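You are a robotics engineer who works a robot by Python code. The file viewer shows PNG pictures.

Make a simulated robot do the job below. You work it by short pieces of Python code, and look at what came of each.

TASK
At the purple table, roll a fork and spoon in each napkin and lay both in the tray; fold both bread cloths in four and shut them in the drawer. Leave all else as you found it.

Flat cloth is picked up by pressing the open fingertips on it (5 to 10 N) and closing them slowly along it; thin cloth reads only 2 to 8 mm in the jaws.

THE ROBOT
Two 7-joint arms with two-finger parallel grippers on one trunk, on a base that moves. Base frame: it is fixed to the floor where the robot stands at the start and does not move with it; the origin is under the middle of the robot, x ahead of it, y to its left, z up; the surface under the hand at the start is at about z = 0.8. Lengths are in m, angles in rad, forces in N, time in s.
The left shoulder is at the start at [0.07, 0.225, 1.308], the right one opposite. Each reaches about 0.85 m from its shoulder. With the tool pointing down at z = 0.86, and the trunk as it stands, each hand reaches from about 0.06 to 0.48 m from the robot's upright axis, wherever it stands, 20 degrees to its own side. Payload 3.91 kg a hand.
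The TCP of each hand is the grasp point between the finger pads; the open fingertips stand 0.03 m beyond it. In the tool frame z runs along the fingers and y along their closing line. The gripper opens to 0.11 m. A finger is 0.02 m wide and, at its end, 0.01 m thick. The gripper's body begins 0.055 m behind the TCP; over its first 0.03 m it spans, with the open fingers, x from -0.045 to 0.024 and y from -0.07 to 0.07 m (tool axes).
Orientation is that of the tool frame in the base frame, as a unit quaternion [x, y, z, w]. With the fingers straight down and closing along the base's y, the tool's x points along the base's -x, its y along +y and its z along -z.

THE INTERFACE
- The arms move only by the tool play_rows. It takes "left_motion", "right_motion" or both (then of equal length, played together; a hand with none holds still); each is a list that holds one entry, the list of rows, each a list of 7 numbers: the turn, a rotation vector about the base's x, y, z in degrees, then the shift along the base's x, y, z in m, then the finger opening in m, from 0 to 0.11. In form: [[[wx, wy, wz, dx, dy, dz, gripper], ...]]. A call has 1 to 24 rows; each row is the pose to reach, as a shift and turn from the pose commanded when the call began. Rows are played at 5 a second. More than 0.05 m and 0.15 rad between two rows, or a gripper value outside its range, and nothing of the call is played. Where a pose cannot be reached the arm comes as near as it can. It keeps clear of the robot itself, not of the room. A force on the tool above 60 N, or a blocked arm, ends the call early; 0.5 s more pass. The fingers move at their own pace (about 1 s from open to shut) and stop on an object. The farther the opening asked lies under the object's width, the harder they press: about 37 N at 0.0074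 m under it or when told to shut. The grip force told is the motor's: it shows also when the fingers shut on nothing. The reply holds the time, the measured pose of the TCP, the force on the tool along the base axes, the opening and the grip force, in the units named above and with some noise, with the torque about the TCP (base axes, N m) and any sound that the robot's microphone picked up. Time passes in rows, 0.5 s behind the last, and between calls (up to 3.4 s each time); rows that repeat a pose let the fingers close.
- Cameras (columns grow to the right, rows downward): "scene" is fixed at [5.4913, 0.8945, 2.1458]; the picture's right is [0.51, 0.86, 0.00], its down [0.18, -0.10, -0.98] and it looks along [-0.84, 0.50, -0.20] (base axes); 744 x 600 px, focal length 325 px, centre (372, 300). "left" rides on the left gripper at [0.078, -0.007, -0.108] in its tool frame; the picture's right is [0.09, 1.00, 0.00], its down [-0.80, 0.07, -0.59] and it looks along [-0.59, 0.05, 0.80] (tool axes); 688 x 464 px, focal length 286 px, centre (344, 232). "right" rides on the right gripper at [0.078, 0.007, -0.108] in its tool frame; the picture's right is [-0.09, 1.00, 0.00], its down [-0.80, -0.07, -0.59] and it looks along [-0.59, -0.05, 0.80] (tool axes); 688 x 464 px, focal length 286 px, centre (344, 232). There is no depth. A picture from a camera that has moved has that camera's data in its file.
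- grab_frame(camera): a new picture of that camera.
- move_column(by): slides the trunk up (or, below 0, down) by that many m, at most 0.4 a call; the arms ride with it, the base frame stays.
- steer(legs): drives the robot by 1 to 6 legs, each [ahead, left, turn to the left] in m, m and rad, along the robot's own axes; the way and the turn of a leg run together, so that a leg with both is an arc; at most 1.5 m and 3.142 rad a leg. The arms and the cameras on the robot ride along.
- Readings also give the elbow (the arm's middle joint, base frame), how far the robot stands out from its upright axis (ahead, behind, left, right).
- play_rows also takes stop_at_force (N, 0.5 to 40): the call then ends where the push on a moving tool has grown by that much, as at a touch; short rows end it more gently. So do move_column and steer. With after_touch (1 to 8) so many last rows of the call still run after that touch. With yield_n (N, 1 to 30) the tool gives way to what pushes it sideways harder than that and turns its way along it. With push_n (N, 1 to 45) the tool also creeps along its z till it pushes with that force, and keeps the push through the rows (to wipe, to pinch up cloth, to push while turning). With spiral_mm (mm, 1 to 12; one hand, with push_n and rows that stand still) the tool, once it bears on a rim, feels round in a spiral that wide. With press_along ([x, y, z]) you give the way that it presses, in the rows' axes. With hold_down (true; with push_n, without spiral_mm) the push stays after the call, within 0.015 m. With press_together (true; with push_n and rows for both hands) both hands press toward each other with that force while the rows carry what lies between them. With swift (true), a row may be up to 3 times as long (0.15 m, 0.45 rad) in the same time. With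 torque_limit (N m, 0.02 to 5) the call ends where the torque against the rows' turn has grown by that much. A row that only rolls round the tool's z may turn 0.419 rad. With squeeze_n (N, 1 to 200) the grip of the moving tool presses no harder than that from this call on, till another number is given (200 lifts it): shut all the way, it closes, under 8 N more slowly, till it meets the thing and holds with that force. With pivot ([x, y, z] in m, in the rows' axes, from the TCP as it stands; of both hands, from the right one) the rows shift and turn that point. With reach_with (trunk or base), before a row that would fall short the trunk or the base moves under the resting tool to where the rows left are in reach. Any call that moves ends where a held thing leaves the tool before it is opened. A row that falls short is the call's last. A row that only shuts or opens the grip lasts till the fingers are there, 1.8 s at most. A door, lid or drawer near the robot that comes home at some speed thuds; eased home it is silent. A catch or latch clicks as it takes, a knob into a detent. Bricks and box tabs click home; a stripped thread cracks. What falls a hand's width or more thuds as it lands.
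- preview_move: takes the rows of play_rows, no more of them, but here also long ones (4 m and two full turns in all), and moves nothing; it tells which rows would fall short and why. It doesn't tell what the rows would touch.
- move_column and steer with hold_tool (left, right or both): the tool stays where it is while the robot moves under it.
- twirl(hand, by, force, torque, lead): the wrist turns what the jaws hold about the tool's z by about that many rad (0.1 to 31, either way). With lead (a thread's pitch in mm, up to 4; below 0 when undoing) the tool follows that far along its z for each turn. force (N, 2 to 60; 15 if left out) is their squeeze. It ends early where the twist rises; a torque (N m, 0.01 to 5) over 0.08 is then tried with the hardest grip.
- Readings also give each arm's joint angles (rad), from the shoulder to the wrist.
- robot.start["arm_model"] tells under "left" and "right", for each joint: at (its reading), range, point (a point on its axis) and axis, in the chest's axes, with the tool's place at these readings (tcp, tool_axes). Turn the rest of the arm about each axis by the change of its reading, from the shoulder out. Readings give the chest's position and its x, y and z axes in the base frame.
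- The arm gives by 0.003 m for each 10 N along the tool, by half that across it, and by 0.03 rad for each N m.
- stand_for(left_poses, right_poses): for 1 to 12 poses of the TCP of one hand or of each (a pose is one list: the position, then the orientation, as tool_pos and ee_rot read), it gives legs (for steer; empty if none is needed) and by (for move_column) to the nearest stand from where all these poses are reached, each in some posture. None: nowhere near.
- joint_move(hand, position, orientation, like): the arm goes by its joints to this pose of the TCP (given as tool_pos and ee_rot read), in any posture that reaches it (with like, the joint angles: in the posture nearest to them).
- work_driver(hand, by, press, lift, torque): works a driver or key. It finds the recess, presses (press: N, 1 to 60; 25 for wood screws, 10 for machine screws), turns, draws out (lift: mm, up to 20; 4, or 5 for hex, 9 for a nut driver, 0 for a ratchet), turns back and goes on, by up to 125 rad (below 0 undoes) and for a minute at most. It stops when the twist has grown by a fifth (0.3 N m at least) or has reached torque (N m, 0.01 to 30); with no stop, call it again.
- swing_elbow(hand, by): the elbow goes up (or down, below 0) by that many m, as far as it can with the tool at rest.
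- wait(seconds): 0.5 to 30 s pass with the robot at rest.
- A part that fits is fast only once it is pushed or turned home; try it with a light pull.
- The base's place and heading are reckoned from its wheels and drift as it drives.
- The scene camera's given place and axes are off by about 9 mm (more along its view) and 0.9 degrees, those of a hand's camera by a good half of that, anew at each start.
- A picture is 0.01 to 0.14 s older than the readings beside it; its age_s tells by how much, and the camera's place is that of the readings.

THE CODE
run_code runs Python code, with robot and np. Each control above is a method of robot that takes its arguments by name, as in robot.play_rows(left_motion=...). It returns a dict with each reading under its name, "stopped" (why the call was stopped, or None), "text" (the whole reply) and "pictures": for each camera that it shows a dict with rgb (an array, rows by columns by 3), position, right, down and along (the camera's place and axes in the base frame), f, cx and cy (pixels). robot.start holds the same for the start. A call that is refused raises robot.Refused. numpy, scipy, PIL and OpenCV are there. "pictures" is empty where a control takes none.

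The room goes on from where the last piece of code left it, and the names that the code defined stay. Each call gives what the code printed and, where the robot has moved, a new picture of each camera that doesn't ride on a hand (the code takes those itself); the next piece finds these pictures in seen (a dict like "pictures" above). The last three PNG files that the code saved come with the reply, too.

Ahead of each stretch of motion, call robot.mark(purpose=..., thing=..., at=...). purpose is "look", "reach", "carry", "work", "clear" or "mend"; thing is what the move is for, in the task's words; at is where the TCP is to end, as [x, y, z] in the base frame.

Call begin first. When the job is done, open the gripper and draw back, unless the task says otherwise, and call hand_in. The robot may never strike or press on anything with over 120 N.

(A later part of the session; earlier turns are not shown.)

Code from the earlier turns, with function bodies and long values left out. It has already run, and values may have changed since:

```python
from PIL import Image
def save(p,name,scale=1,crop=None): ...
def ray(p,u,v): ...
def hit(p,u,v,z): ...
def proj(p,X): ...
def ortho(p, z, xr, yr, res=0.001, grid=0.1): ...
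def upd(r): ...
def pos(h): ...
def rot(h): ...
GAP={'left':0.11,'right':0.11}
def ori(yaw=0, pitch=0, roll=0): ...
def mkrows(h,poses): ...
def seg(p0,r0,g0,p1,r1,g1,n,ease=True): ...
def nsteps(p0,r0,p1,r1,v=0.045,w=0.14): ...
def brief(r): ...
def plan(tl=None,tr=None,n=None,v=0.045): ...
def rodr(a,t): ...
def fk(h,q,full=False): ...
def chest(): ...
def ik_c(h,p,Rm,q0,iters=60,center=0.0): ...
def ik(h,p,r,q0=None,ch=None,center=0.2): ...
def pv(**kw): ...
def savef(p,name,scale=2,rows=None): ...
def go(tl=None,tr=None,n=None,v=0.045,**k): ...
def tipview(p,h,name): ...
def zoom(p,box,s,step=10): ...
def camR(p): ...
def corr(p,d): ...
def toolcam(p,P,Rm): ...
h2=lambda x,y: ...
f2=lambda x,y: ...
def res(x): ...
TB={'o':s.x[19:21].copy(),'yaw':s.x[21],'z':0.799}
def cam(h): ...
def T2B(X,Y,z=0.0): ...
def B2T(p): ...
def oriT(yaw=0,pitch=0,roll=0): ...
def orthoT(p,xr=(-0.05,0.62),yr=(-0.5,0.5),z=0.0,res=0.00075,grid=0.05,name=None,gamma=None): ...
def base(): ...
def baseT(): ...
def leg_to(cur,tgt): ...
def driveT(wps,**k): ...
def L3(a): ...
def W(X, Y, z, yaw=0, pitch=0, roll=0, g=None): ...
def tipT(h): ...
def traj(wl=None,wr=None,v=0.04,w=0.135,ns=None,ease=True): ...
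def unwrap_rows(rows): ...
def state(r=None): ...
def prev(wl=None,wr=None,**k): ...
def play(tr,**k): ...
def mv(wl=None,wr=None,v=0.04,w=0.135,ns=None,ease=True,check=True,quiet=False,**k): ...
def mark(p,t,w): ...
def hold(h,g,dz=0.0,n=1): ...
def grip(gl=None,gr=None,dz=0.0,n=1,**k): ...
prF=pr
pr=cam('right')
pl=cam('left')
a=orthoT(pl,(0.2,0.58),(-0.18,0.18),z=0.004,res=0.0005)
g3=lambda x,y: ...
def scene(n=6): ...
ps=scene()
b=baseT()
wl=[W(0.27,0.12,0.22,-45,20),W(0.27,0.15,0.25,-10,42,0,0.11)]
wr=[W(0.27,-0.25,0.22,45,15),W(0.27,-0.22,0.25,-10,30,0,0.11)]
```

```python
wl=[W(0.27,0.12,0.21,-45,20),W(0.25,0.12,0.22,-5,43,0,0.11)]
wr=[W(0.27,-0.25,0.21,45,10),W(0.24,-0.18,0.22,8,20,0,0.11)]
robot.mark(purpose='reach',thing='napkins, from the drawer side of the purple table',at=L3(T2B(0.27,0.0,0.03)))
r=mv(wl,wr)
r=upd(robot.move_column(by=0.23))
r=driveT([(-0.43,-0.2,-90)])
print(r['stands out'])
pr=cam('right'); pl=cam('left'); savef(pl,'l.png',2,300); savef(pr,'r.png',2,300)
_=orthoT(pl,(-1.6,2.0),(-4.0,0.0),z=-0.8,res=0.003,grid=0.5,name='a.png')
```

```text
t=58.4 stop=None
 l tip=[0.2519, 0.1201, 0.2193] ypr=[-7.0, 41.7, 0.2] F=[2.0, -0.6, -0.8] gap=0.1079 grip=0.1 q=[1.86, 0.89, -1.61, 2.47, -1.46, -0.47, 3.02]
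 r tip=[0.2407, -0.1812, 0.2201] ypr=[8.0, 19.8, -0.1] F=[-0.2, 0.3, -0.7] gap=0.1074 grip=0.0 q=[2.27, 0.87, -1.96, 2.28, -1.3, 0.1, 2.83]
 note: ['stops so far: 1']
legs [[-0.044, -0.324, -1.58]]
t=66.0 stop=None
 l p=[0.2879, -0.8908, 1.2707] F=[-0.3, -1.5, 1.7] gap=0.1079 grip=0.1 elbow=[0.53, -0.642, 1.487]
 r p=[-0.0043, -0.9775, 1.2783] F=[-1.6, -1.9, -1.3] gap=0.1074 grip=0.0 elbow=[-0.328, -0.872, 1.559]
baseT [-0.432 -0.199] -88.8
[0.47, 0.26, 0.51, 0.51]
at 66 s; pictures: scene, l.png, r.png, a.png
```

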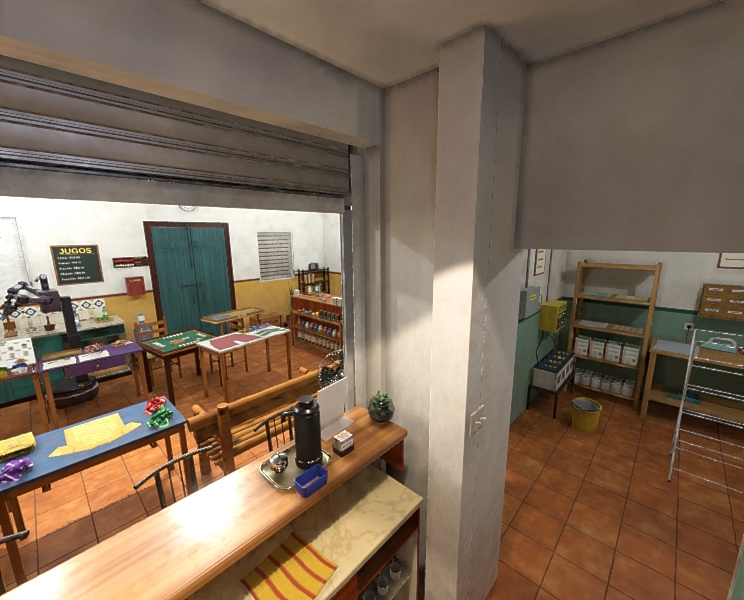

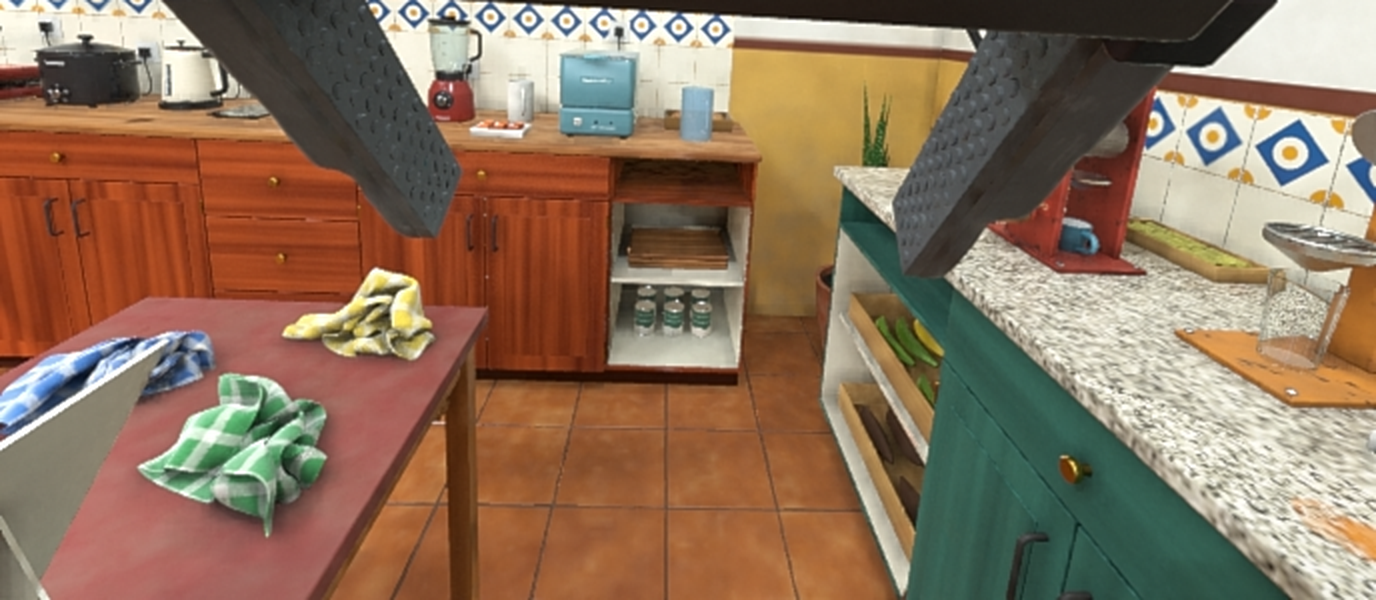

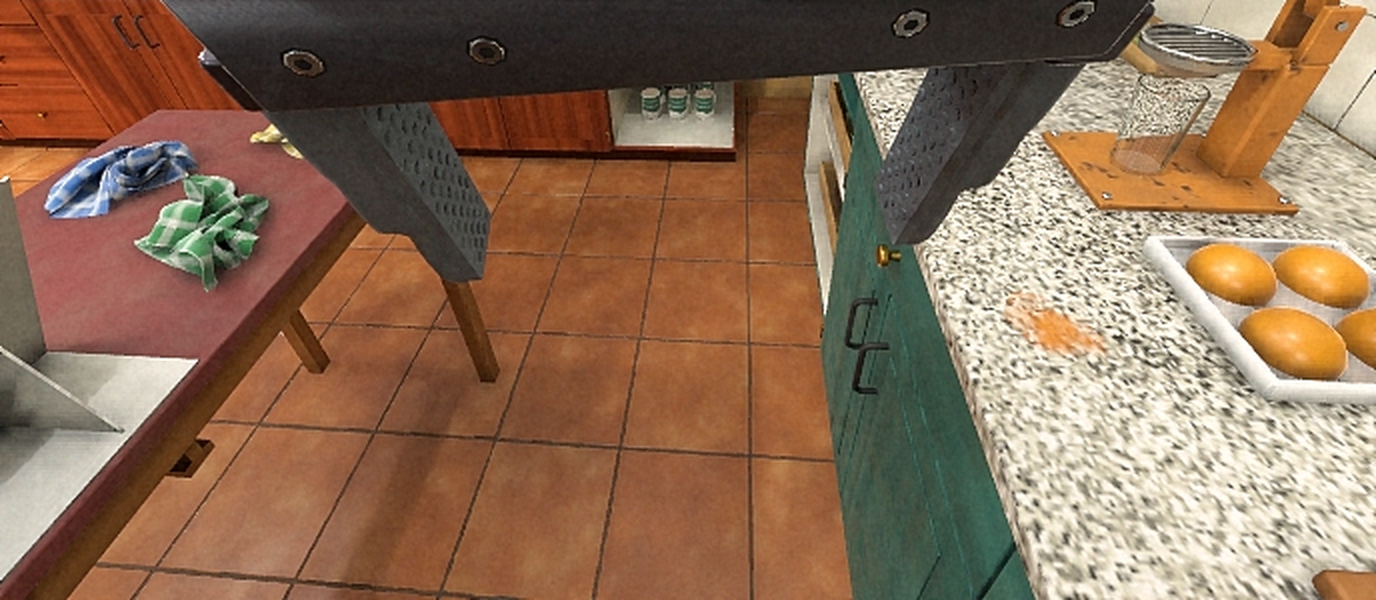

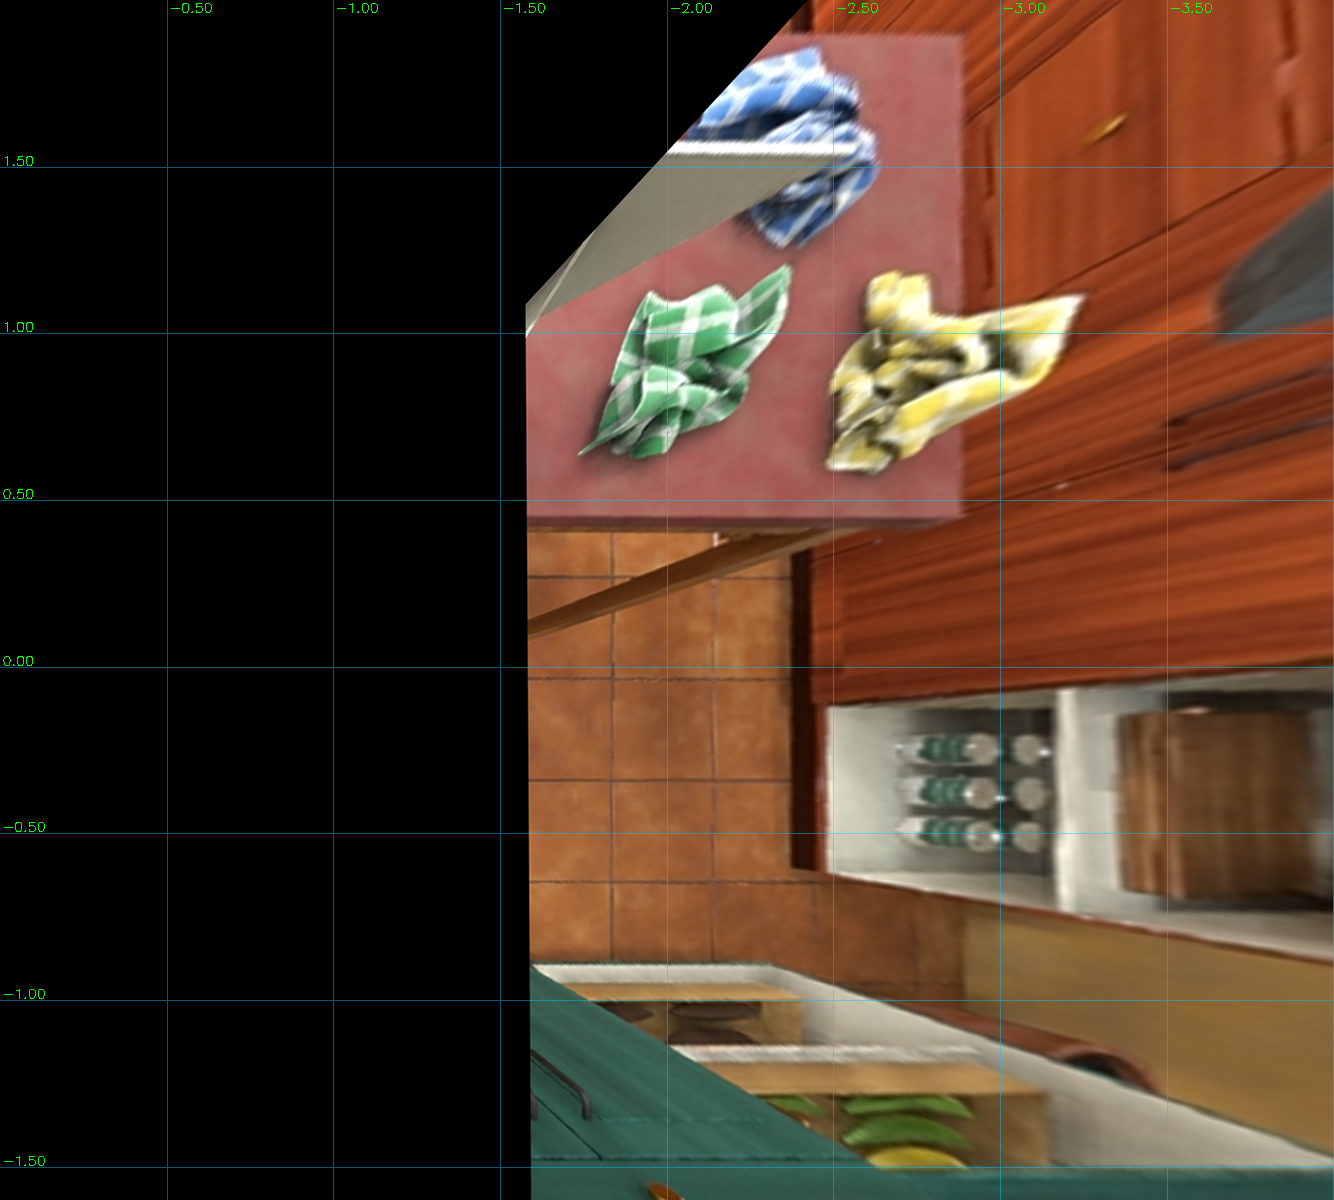

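```python
for nm,p,xy,z in (('tab corner',pl,(487,308),0.8),('tab corner2',pl,(147,298),0.8),('tab corner2 r',pr,(157,111),0.8),('leg',pr,(490,380),0),('leg2',pr,(320,373),0),('red plinth',pl,(738,384),0),('red top',pl,(760,160),0.9),('red top',pl,(0,130),0.9),('green top',pl,(835,170),0.9),('green top',pr,(1030,598),0.9),('green top',pl,(1280,598),0.9),('red stand',pl,(1057,272),0.9),('juicer',pl,(1178,333),0.9),('juicer',pl,(1290,405),0.9),('blender',pl,(450,122),0.9),('blue',pl,(597,140),0.9)):
    print(nm,np.round(B2T(hit(p,*g3(*xy),z)),3))
savef(pl,'l.png',2)
```

```text
tab corner [ 2.000e-03 -1.422e+00  1.000e-03]
tab corner2 [ 5.53e-01 -1.42e+00  1.00e-03]
tab corner2 r [ 5.480e-01 -1.416e+00  1.000e-03]
leg [ 0.035 -1.38  -0.8  ]
leg2 [ 0.506 -1.374 -0.8  ]
red plinth [-0.605 -2.382 -0.799]
red top [-0.578 -2.163  0.101]
red top [ 1.522 -2.123  0.101]
green top [-0.781 -2.081  0.101]
green top [-0.79  -0.682  0.101]
green top [-0.754 -0.848  0.101]
red stand [-0.982 -1.425  0.101]
juicer [-1.024 -1.229  0.101]
juicer [-1.017 -1.074  0.101]
blender [ 0.461 -2.528  0.101]
blue [-0.075 -2.34   0.101]
at 66 s; pictures: l.png
```

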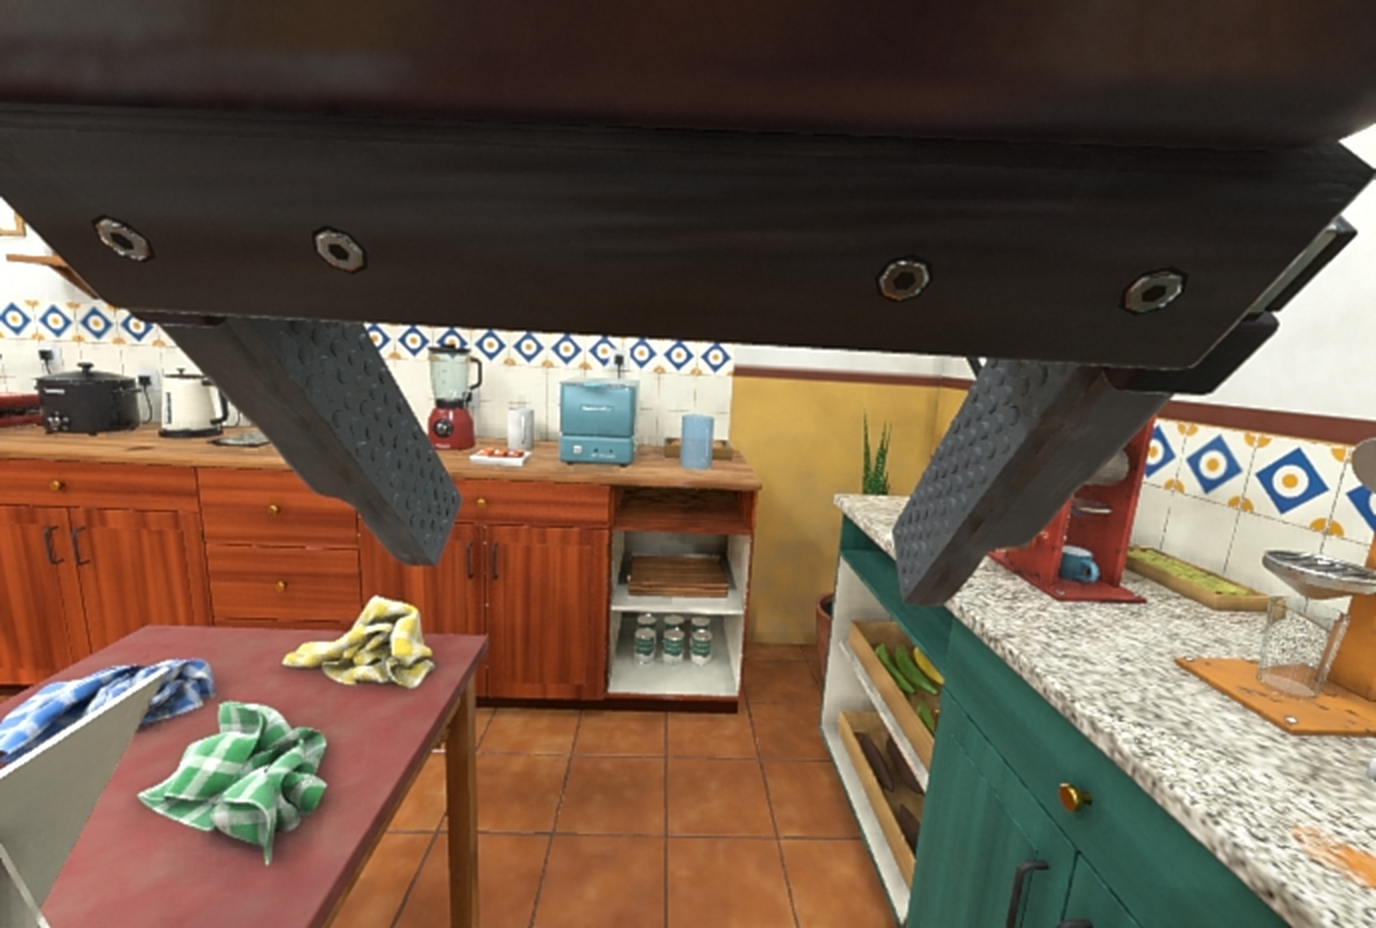

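```python
r=driveT([(-0.41,-1.42,-90),(0.0,-1.84,0),(0.2,-1.84,0)])
pr=cam('right'); pl=cam('left'); savef(pl,'l.png',2,300); savef(pr,'r.png',2,300)
```

```text
legs [[1.221, 0.01, -0.021], [0.652, -0.008, 1.571], [0.2, 0.0, 0.0]]
t=80.4 stop=None
 l p=[1.4315, -1.6007, 1.2725] F=[1.6, 0.2, 1.2] gap=0.1079 grip=0.0 elbow=[1.18, -1.362, 1.487]
 r p=[1.5257, -1.8906, 1.2796] F=[0.9, -0.9, -1.0] gap=0.1074 grip=0.0 elbow=[1.431, -2.215, 1.56]
baseT [ 0.204 -1.786] 2.7
at 80 s; pictures: scene, l.png, r.png
```

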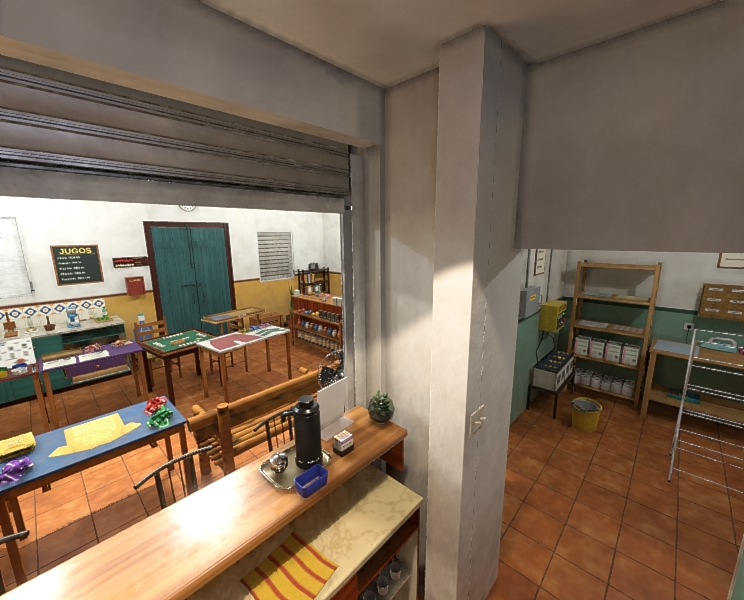

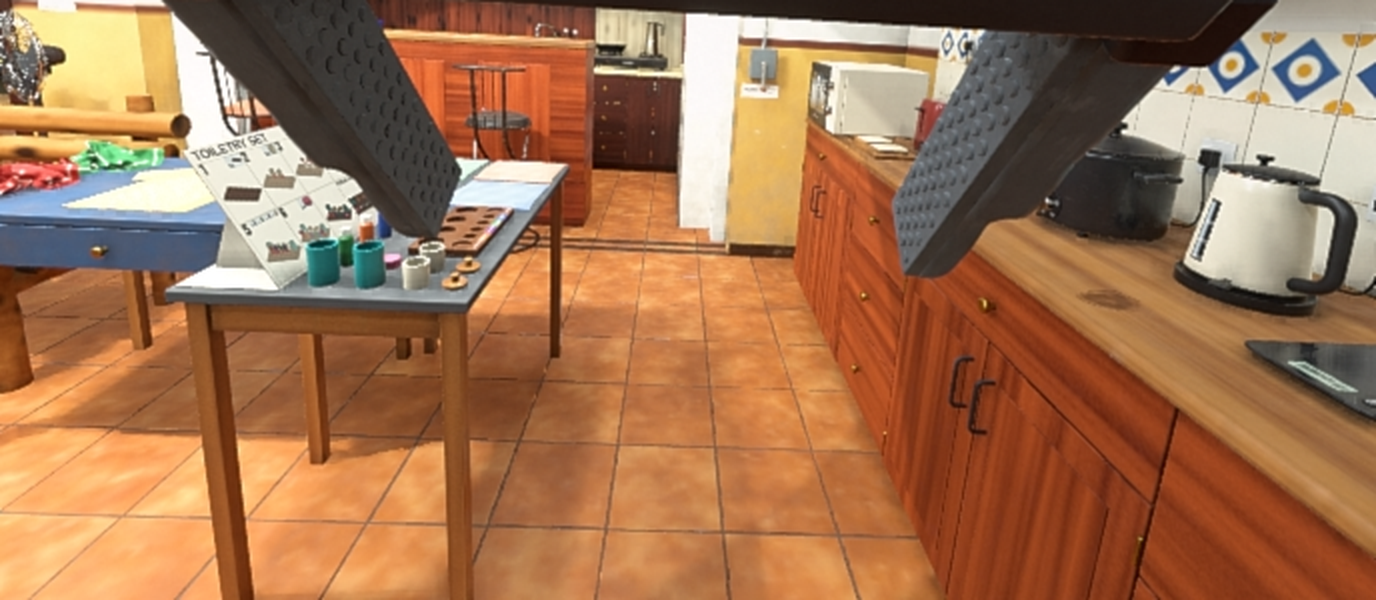

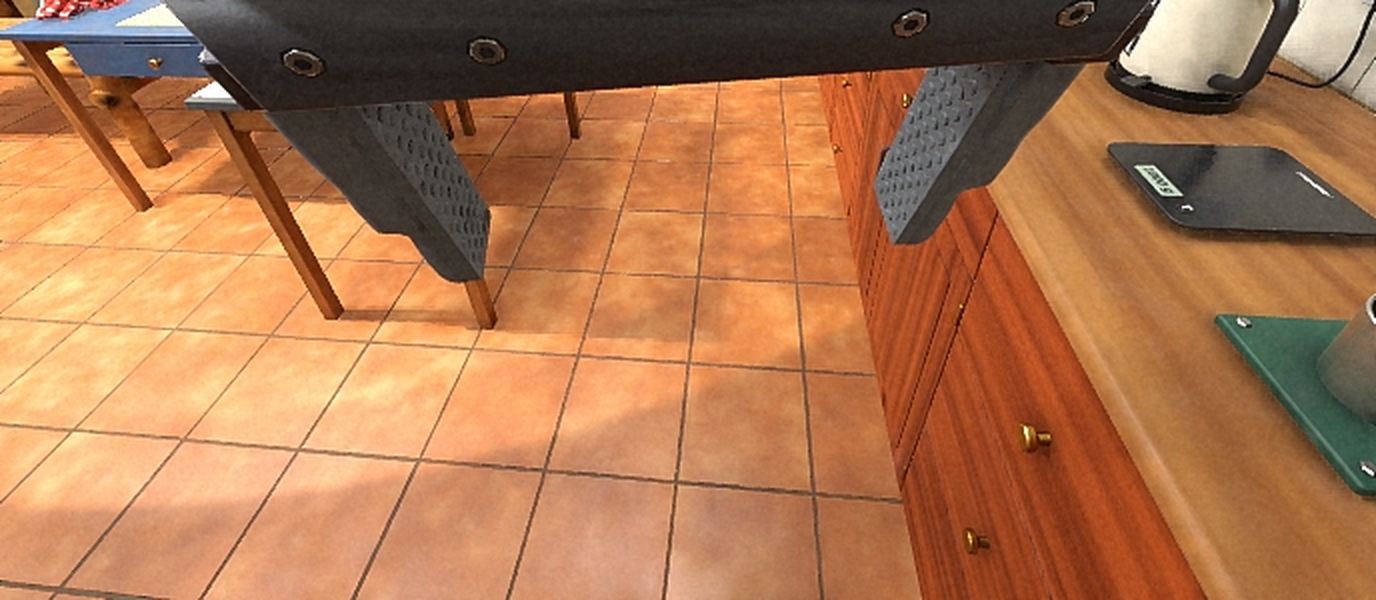

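```python
for nm,p,xy,z in (('leg',pr,(487,328),0),('leg2',pr,(333,318),0),('top',pl,(165,293),0.8),('top',pl,(468,305),0.8),('blue leg',pr,(143,210),0),('tile a',pr,(672,598),0),('tile b',pr,(719,82),0),('tile c',pr,(0,425),0),('tile d',pr,(900,499),0)):
    print(nm,np.round(B2T(hit(p,*g3(*xy),z)),3))
```

```text
leg [ 1.535 -1.216 -0.8  ]
leg2 [ 1.534 -0.739 -0.8  ]
top [ 1.424e+00 -7.780e-01  1.000e-03]
top [ 1.426e+00 -1.287e+00  1.000e-03]
blue leg [ 1.953  0.304 -0.8  ]
tile a [ 0.951 -1.828 -0.8  ]
tile b [ 3.056 -1.803 -0.8  ]
tile c [ 1.152 -0.083 -0.8  ]
tile d [ 1.17  -2.301 -0.799]
at 80 s; pictures: none, as the robot has not moved
```

```python
r=driveT([(0.6,-1.80,0),(1.01,-1.40,89),(1.03,-0.5,89),(1.08,-0.02,179)])
pr=cam('right'); pl=cam('left'); savef(pl,'l.png',2,300); savef(pr,'r.png',2,300)
_=orthoT(pr,(-0.1,0.7),(-0.55,0.55),name='a.png',res=0.0009)
```

```text
legs [[0.395, -0.023, -0.047], [0.635, -0.002, 1.553], [0.9, -0.004, 0.0], [0.345, -0.41, 1.571]]
t=98.0 stop=None
 l p=[0.9937, -0.2174, 1.2718] F=[-0.4, 2.1, 1.0] gap=0.1079 grip=0.1 elbow=[1.246, -0.457, 1.487]
 r p=[0.9023, 0.0734, 1.2791] F=[-1.4, -0.5, -0.4] gap=0.1074 grip=0.1 elbow=[1.002, 0.398, 1.56]
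baseT [ 1.014 -0.021] -177.9
at 98 s; pictures: scene, l.png, r.png, a.png
```

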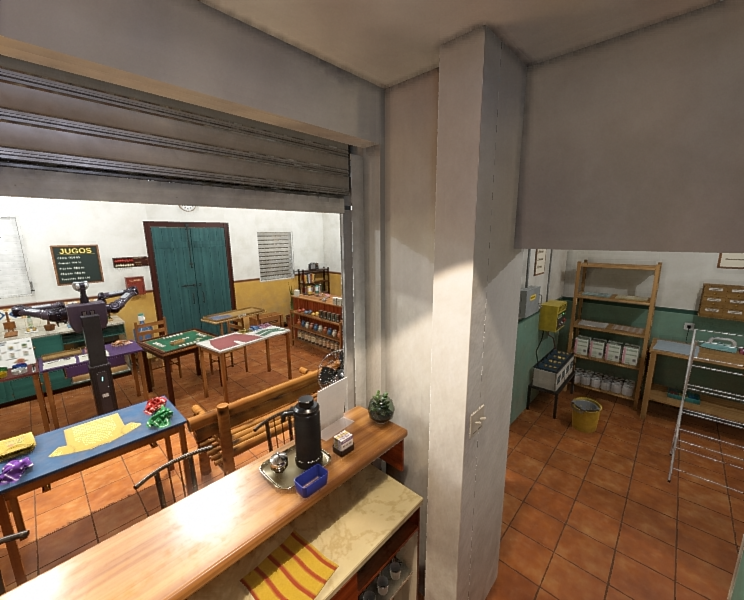

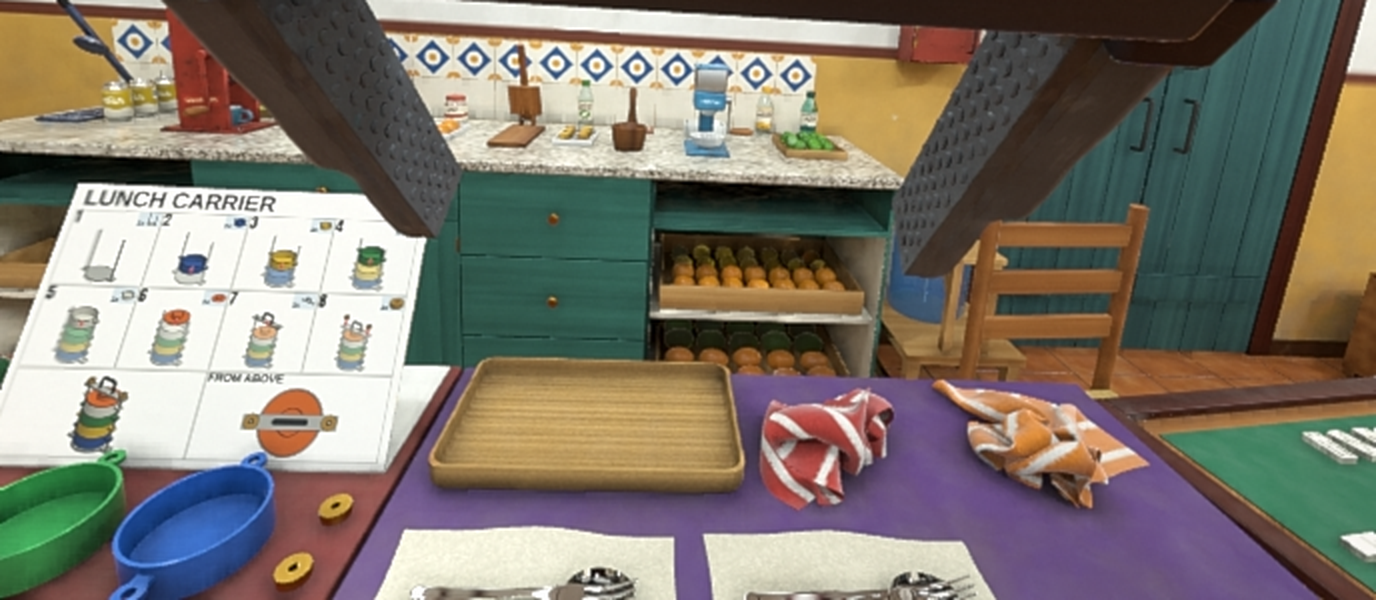

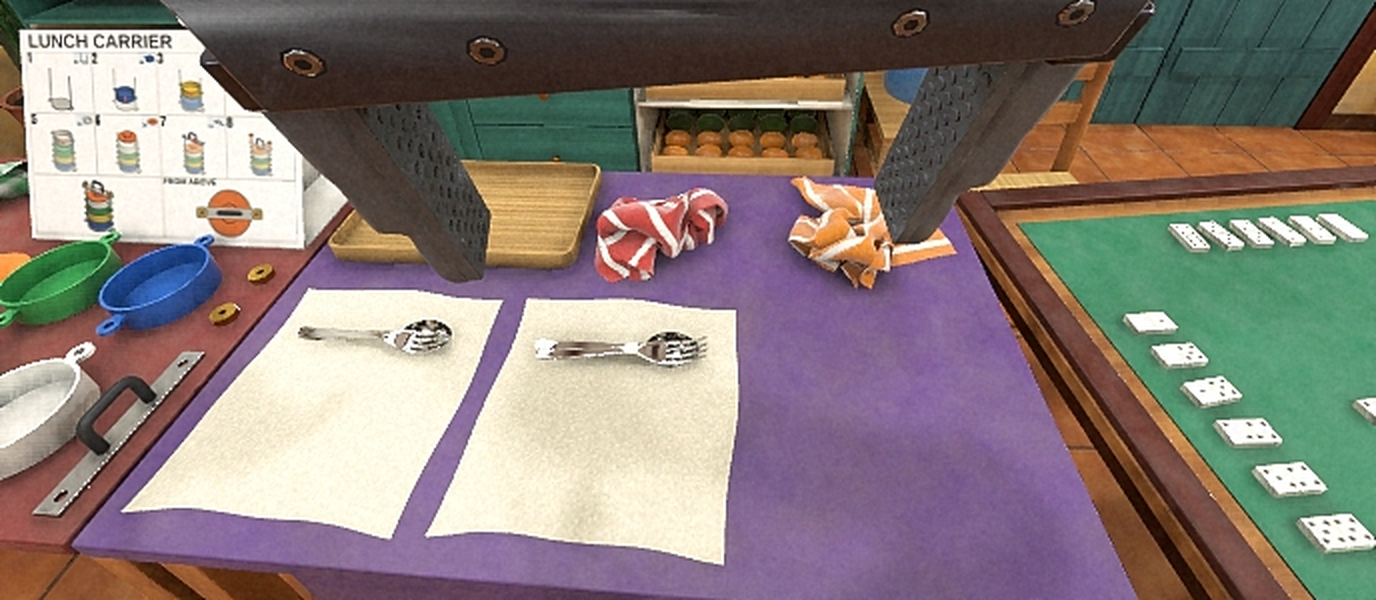

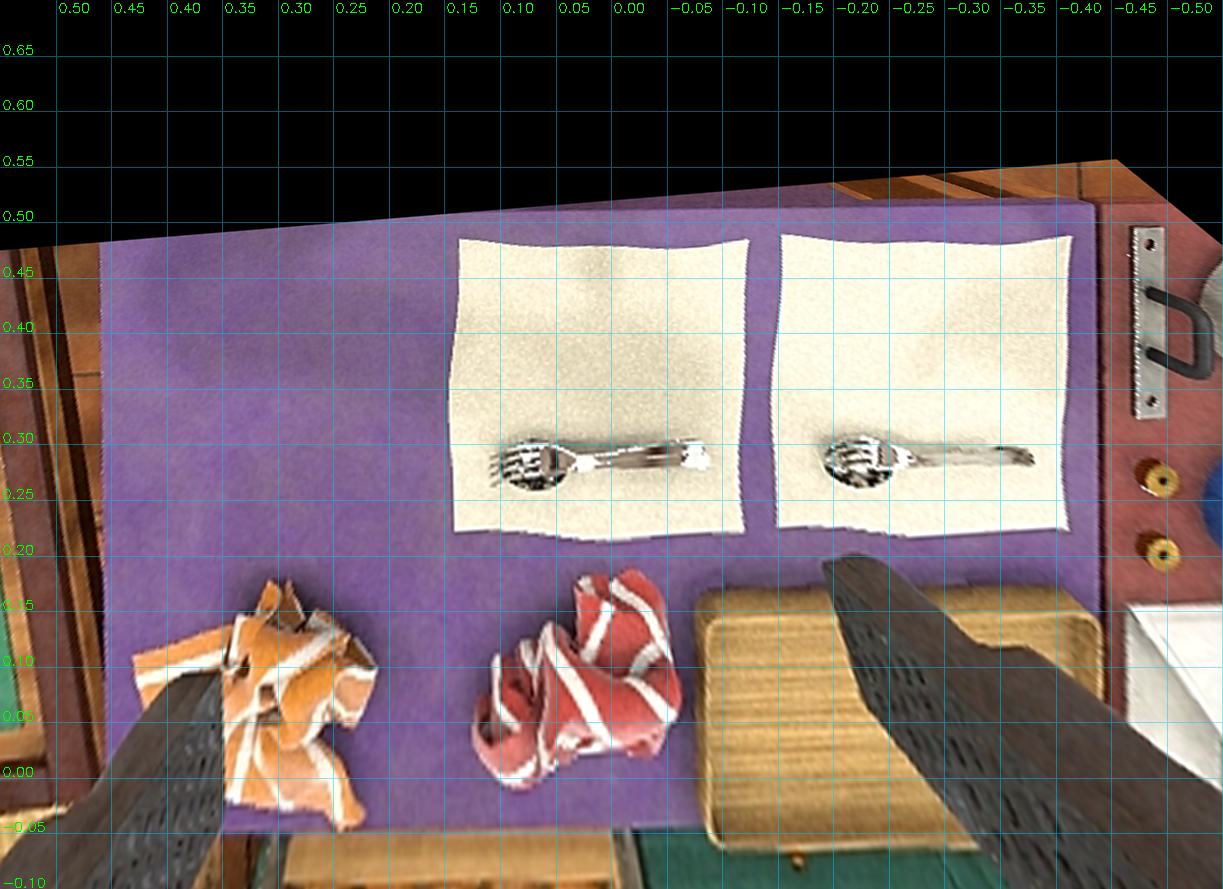

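```python
def register(obs):
    # obs: list of (base point, (X,Y) in the wanted table frame)
    A=np.array([o[1] for o in obs]); B=np.array([o[0][:2] for o in obs]); a=A-A.mean(0); b=B-B.mean(0)
    th=np.arctan2((a[:,0]*b[:,1]-a[:,1]*b[:,0]).sum(),(a*b).sum()); Rm=np.array([[np.cos(th),-np.sin(th)],[np.sin(th),np.cos(th)]])
    o=B.mean(0)-Rm@A.mean(0); print('res mm',np.round(1000*(A@Rm.T+o-B),1).tolist()); return o,th
old=[(0.273,0.134),(0.269,-0.126),(0.535,-0.133),(0.537,0.128),(0.273,-0.156),(0.271,-0.418),(0.533,-0.423),(0.536,-0.162)]
px=[(737,310),(526,298),(425,537),(724,565),(502,300),(309,289),(121,513),(391,538)]
o,th=register([(hit(pr,*g3(*q),0.801),(0.555-x,-y)) for q,(x,y) in zip(px,old)])
TB_old=dict(TB); TB['o']=o; TB['yaw']=th; print(o,th)
def baseT():
    b=base(); q=B2T([b[0],b[1],0]); return np.array([q[0],q[1],(b[2]-TB['yaw']+np.pi)%(2*np.pi)-np.pi])
print(baseT()); state()
orthoT(pr,name='a.png'); _=orthoT(pl,name='b.png')
```

```text
res mm [[-0.3, -1.5], [-1.0, 1.7], [1.6, 0.3], [0.6, 1.2], [-1.5, 0.8], [1.3, -1.7], [-0.5, -1.2], [-0.3, 0.4]]
[ 0.86759235 -0.05983774] -2.8533129493448106
[-0.5071748   0.03750126  0.02531295]
t=98.0 stop=None
 l tip=[-0.0562, 0.185, 0.4499] ypr=[-5.8, 41.8, 0.2] F=[-0.4, 2.1, 1.0] gap=0.1079 grip=0.1 q=[1.85, 0.89, -1.6, 2.48, -1.47, -0.47, 3.02]
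 r tip=[-0.0611, -0.1163, 0.4514] ypr=[9.3, 19.9, -0.2] F=[-1.4, -0.5, -0.4] gap=0.1074 grip=0.1 q=[2.28, 0.87, -1.96, 2.29, -1.3, 0.11, 2.83]
 note: ['stops so far: 1', 'cut short: leg 2, 4']
at 98 s; pictures: a.png, b.png
```

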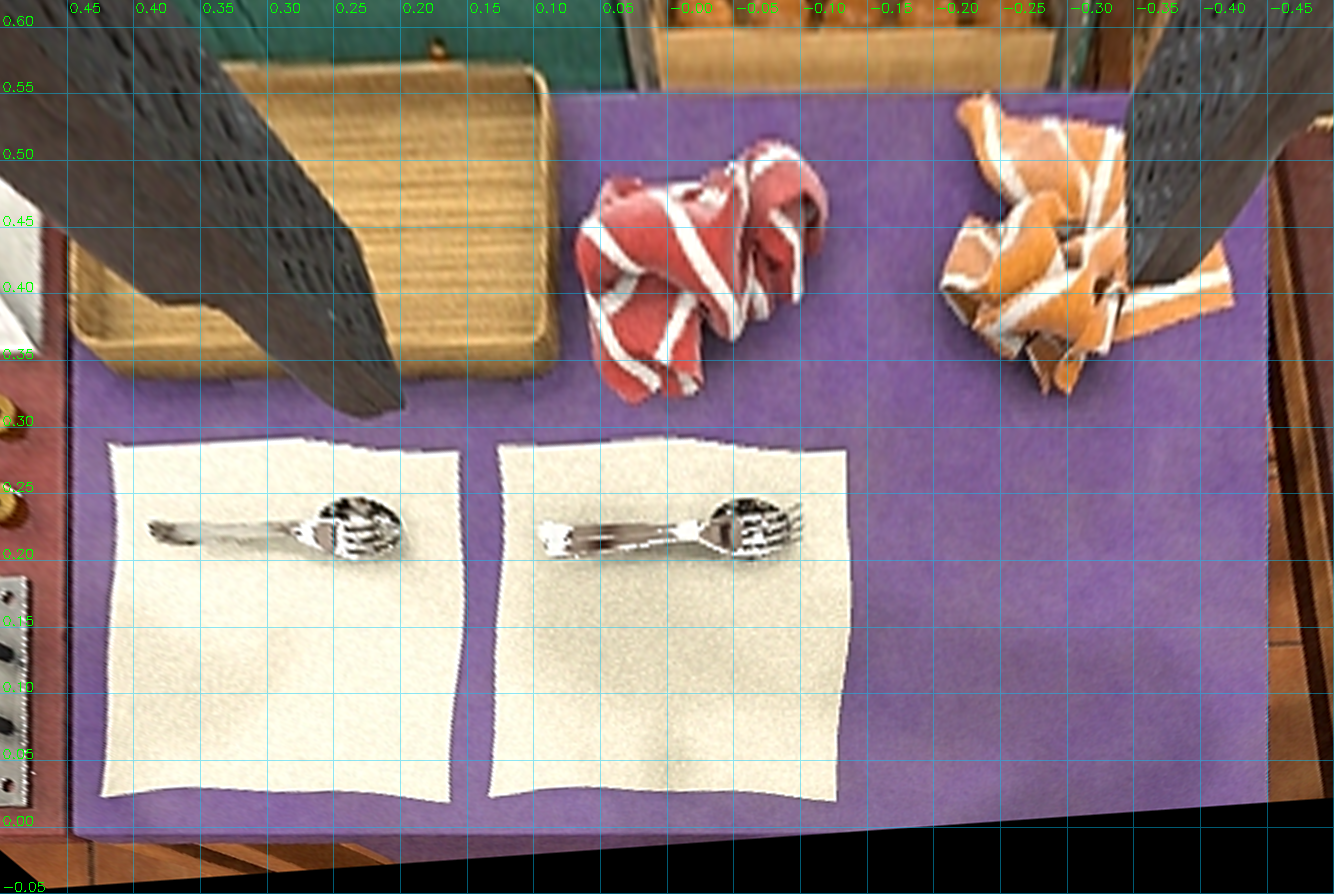

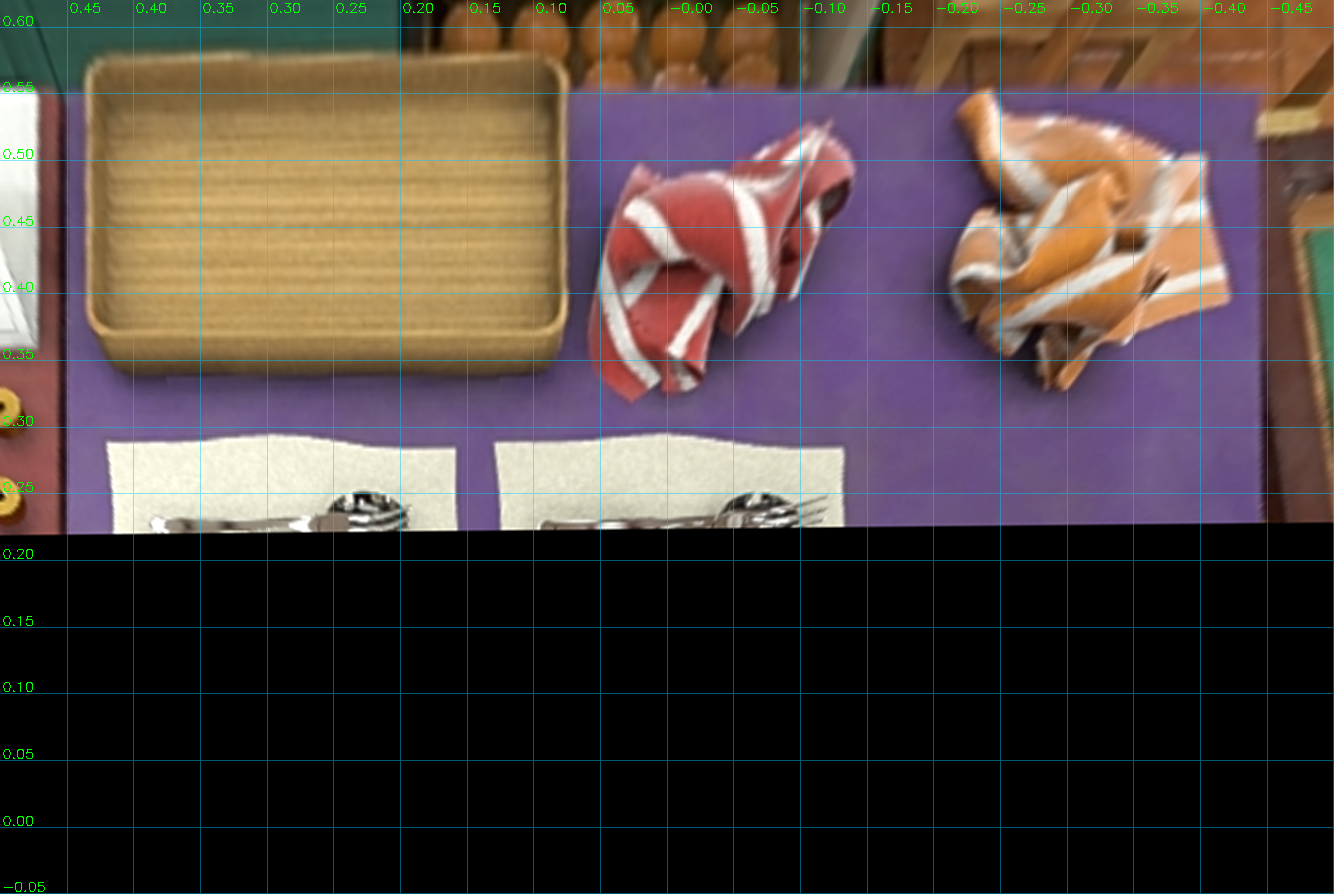

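```python
print([l for l in r['text'].split('\n') if 'cut' in l or 'sound' in l or 'bump' in l])
w=W(0.268,0.10,0.0,-90)
mark('reach','napkin',w)
r=driveT([(-0.235,0.0,0)])
r=upd(robot.move_column(by=-0.19)); state(r)
wl=[W(0.25,0.12,0.15,-55,15,0,0.06),W(0.262,0.10,0.05,-90,0,0,0.032)]
wr=[W(0.25,-0.125,0.15,55,8,0,0.06),W(0.262,-0.108,0.05,90,0,0,0.032)]
r=mv(wl,wr)
def both(xr=(0.0,0.36),yr=(-0.19,0.19),z=0.002,res=0.00055,grid=0.02,gamma=None):
    global pl,pr
    pr=cam('right'); pl=cam('left')
    Image.fromarray(np.hstack([orthoT(pl,xr,yr,z,res,grid,gamma=gamma),orthoT(pr,xr,yr,z,res,grid,gamma=gamma)])).save('a.png')
def raw2(rows=300,gamma=None,name='b.png',fresh=False):
    global pl,pr
    if fresh: pr=cam('right'); pl=cam('left')
    a=np.vstack([pl['rgb'][:rows][::-1,::-1],pr['rgb'][:rows][::-1,::-1]])
    if gamma: a=(255*(a/255.)**gamma).astype(np.uint8)
    Image.fromarray(a).resize((1376,4*rows),Image.LANCZOS).save(name)
both((0.12,0.38)); raw2()
```

```text
['cut short: leg 2, 4']
legs [[0.272, -0.041, -0.025]]
t=100.5 stop=None
 l p=[0.7275, -0.2475, 1.2726] F=[-0.8, -0.1, 0.7] gap=0.1079 grip=0.1 elbow=[0.971, -0.495, 1.487]
 r p=[0.6441, 0.0457, 1.2798] F=[-2.2, 1.0, -1.4] gap=0.1074 grip=0.1 elbow=[0.751, 0.367, 1.56]
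baseT [-0.244  0.004] -0.2
t=103.4 stop=None
 l tip=[0.2106, 0.1373, 0.2605] ypr=[-7.2, 41.8, 0.1] F=[0.0, -0.8, 1.6] gap=0.1079 grip=0.0 q=[1.86, 0.89, -1.6, 2.48, -1.47, -0.46, 3.02]
 r tip=[0.1979, -0.1639, 0.2617] ypr=[7.7, 19.9, -0.1] F=[-1.3, 0.4, 1.2] gap=0.1074 grip=0.1 q=[2.28, 0.87, -1.96, 2.29, -1.3, 0.11, 2.83]
 note: ['stops so far: 1']
t=106.5 stop=None
 l tip=[0.2619, 0.0998, 0.0493] ypr=[-90.3, -0.0, 0.0] F=[0.5, -0.1, -1.7] gap=0.0541 grip=0.2 q=[1.66, 0.39, -2.02, 1.53, -1.16, 0.09, 1.14]
 r tip=[0.2612, -0.1079, 0.0494] ypr=[90.3, -0.0, 0.0] F=[-0.1, -0.1, -0.1] gap=0.0355 grip=0.2 q=[1.79, 0.35, -2.22, 1.58, -1.0, 0.2, 1.22]
 note: ['stops so far: 1']
at 107 s; pictures: scene, a.png, b.png
```

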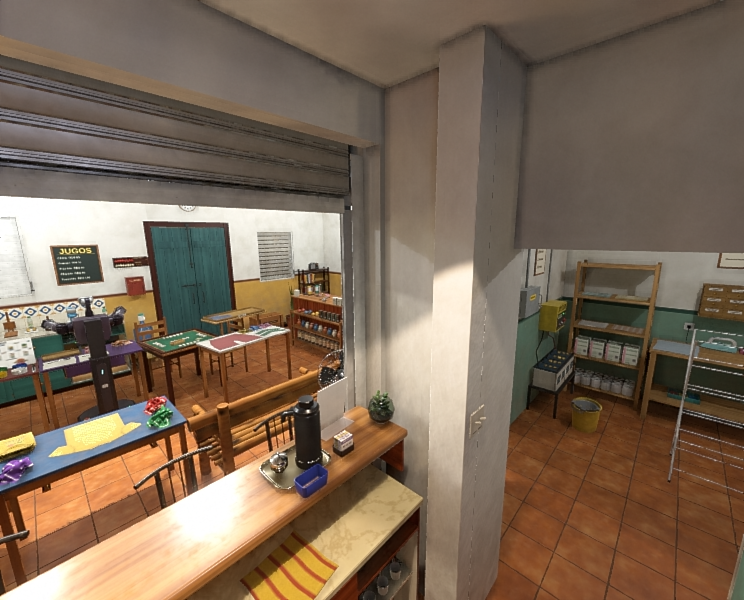

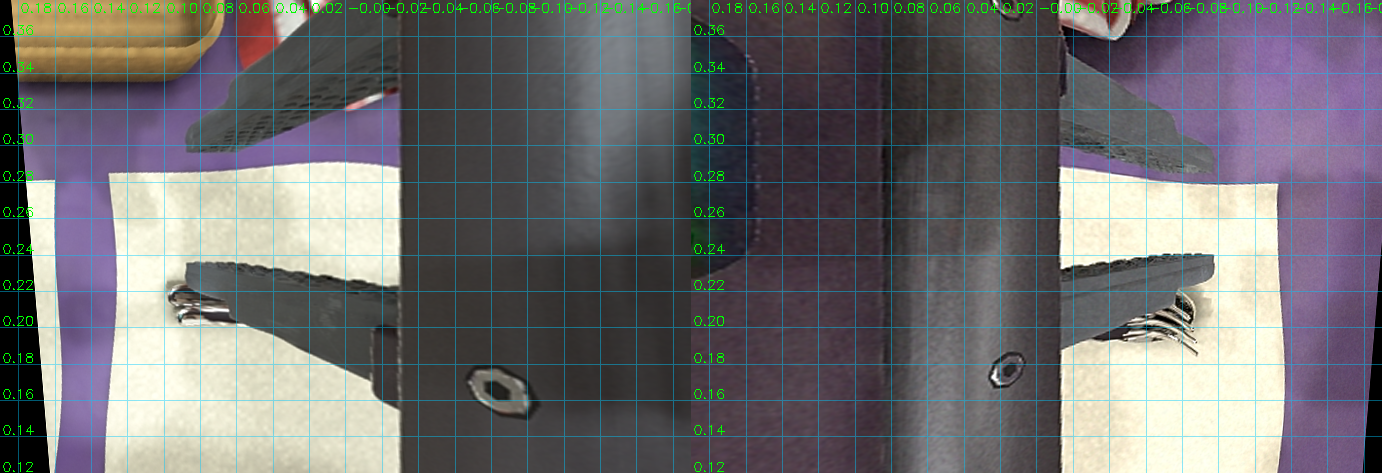

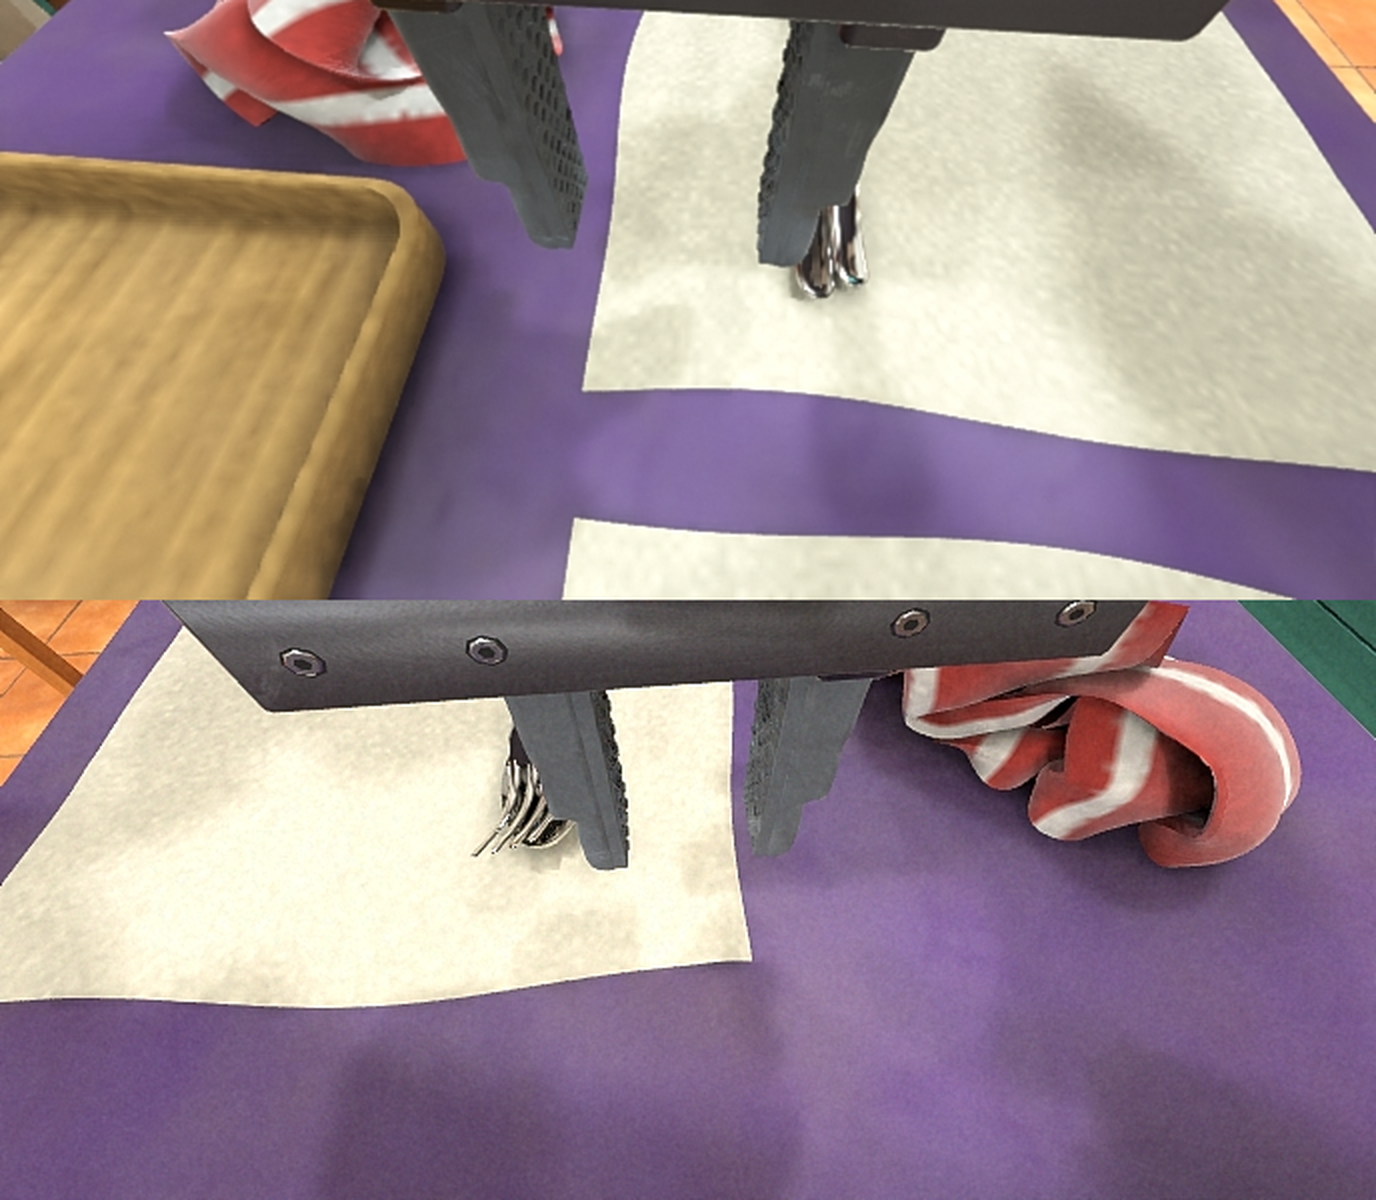

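```python
def pinch(hands,f=7,n=8,pre=2,post=3,shift=None,**k):
    tr={}
    for h in hands:
        g0=GAP[h]; p=pos(h); r_=rot(h); sh=np.zeros(3) if not shift or h not in shift else np.array(shift[h])
        tr[h]=[(p,r_,g0)]*pre+[(p+sh*(i/n),r_,g0*(1-i/n)) for i in range(1,n+1)]+[(p+sh,r_,0.0)]*post
    r=play(tr,push_n=f,**k); state(r); return r
r=mv([W(0.263,0.10,0.012,-90),W(0.263,0.10,0.003,-90)],[W(0.257,-0.108,0.012,90),W(0.257,-0.108,0.003,90)],ns=[None,2])
r=pinch(['left','right'])
raw2(fresh=True,gamma=1.5)
```

```text
t=109.2 stop=None
 l tip=[0.2626, 0.1003, 0.0033] ypr=[-89.8, -0.0, -0.2] F=[-2.1, 0.0, 1.5] gap=0.0321 grip=0.1 q=[1.56, 0.35, -2.05, 1.44, -1.09, 0.05, 1.11]
 r tip=[0.2571, -0.1077, 0.0032] ypr=[89.7, 0.1, 0.1] F=[-0.8, -1.0, -0.4] gap=0.0315 grip=0.1 q=[1.69, 0.32, -2.24, 1.51, -0.94, 0.14, 1.21]
 note: ['stops so far: 1']
t=112.6 stop=None
 l tip=[0.2626, 0.0995, 0.0017] ypr=[-90.1, 0.1, 0.1] F=[-2.4, 2.4, 8.2] gap=0.0019 grip=22.7 q=[1.56, 0.35, -2.05, 1.44, -1.09, 0.04, 1.1]
 r tip=[0.2581, -0.1069, 0.0014] ypr=[89.7, 0.1, -0.3] F=[-2.5, -1.5, 7.2] gap=0.0021 grip=22.8 q=[1.68, 0.32, -2.24, 1.5, -0.94, 0.13, 1.2]
 note: ['stops so far: 1']
at 113 s; pictures: scene, b.png
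```

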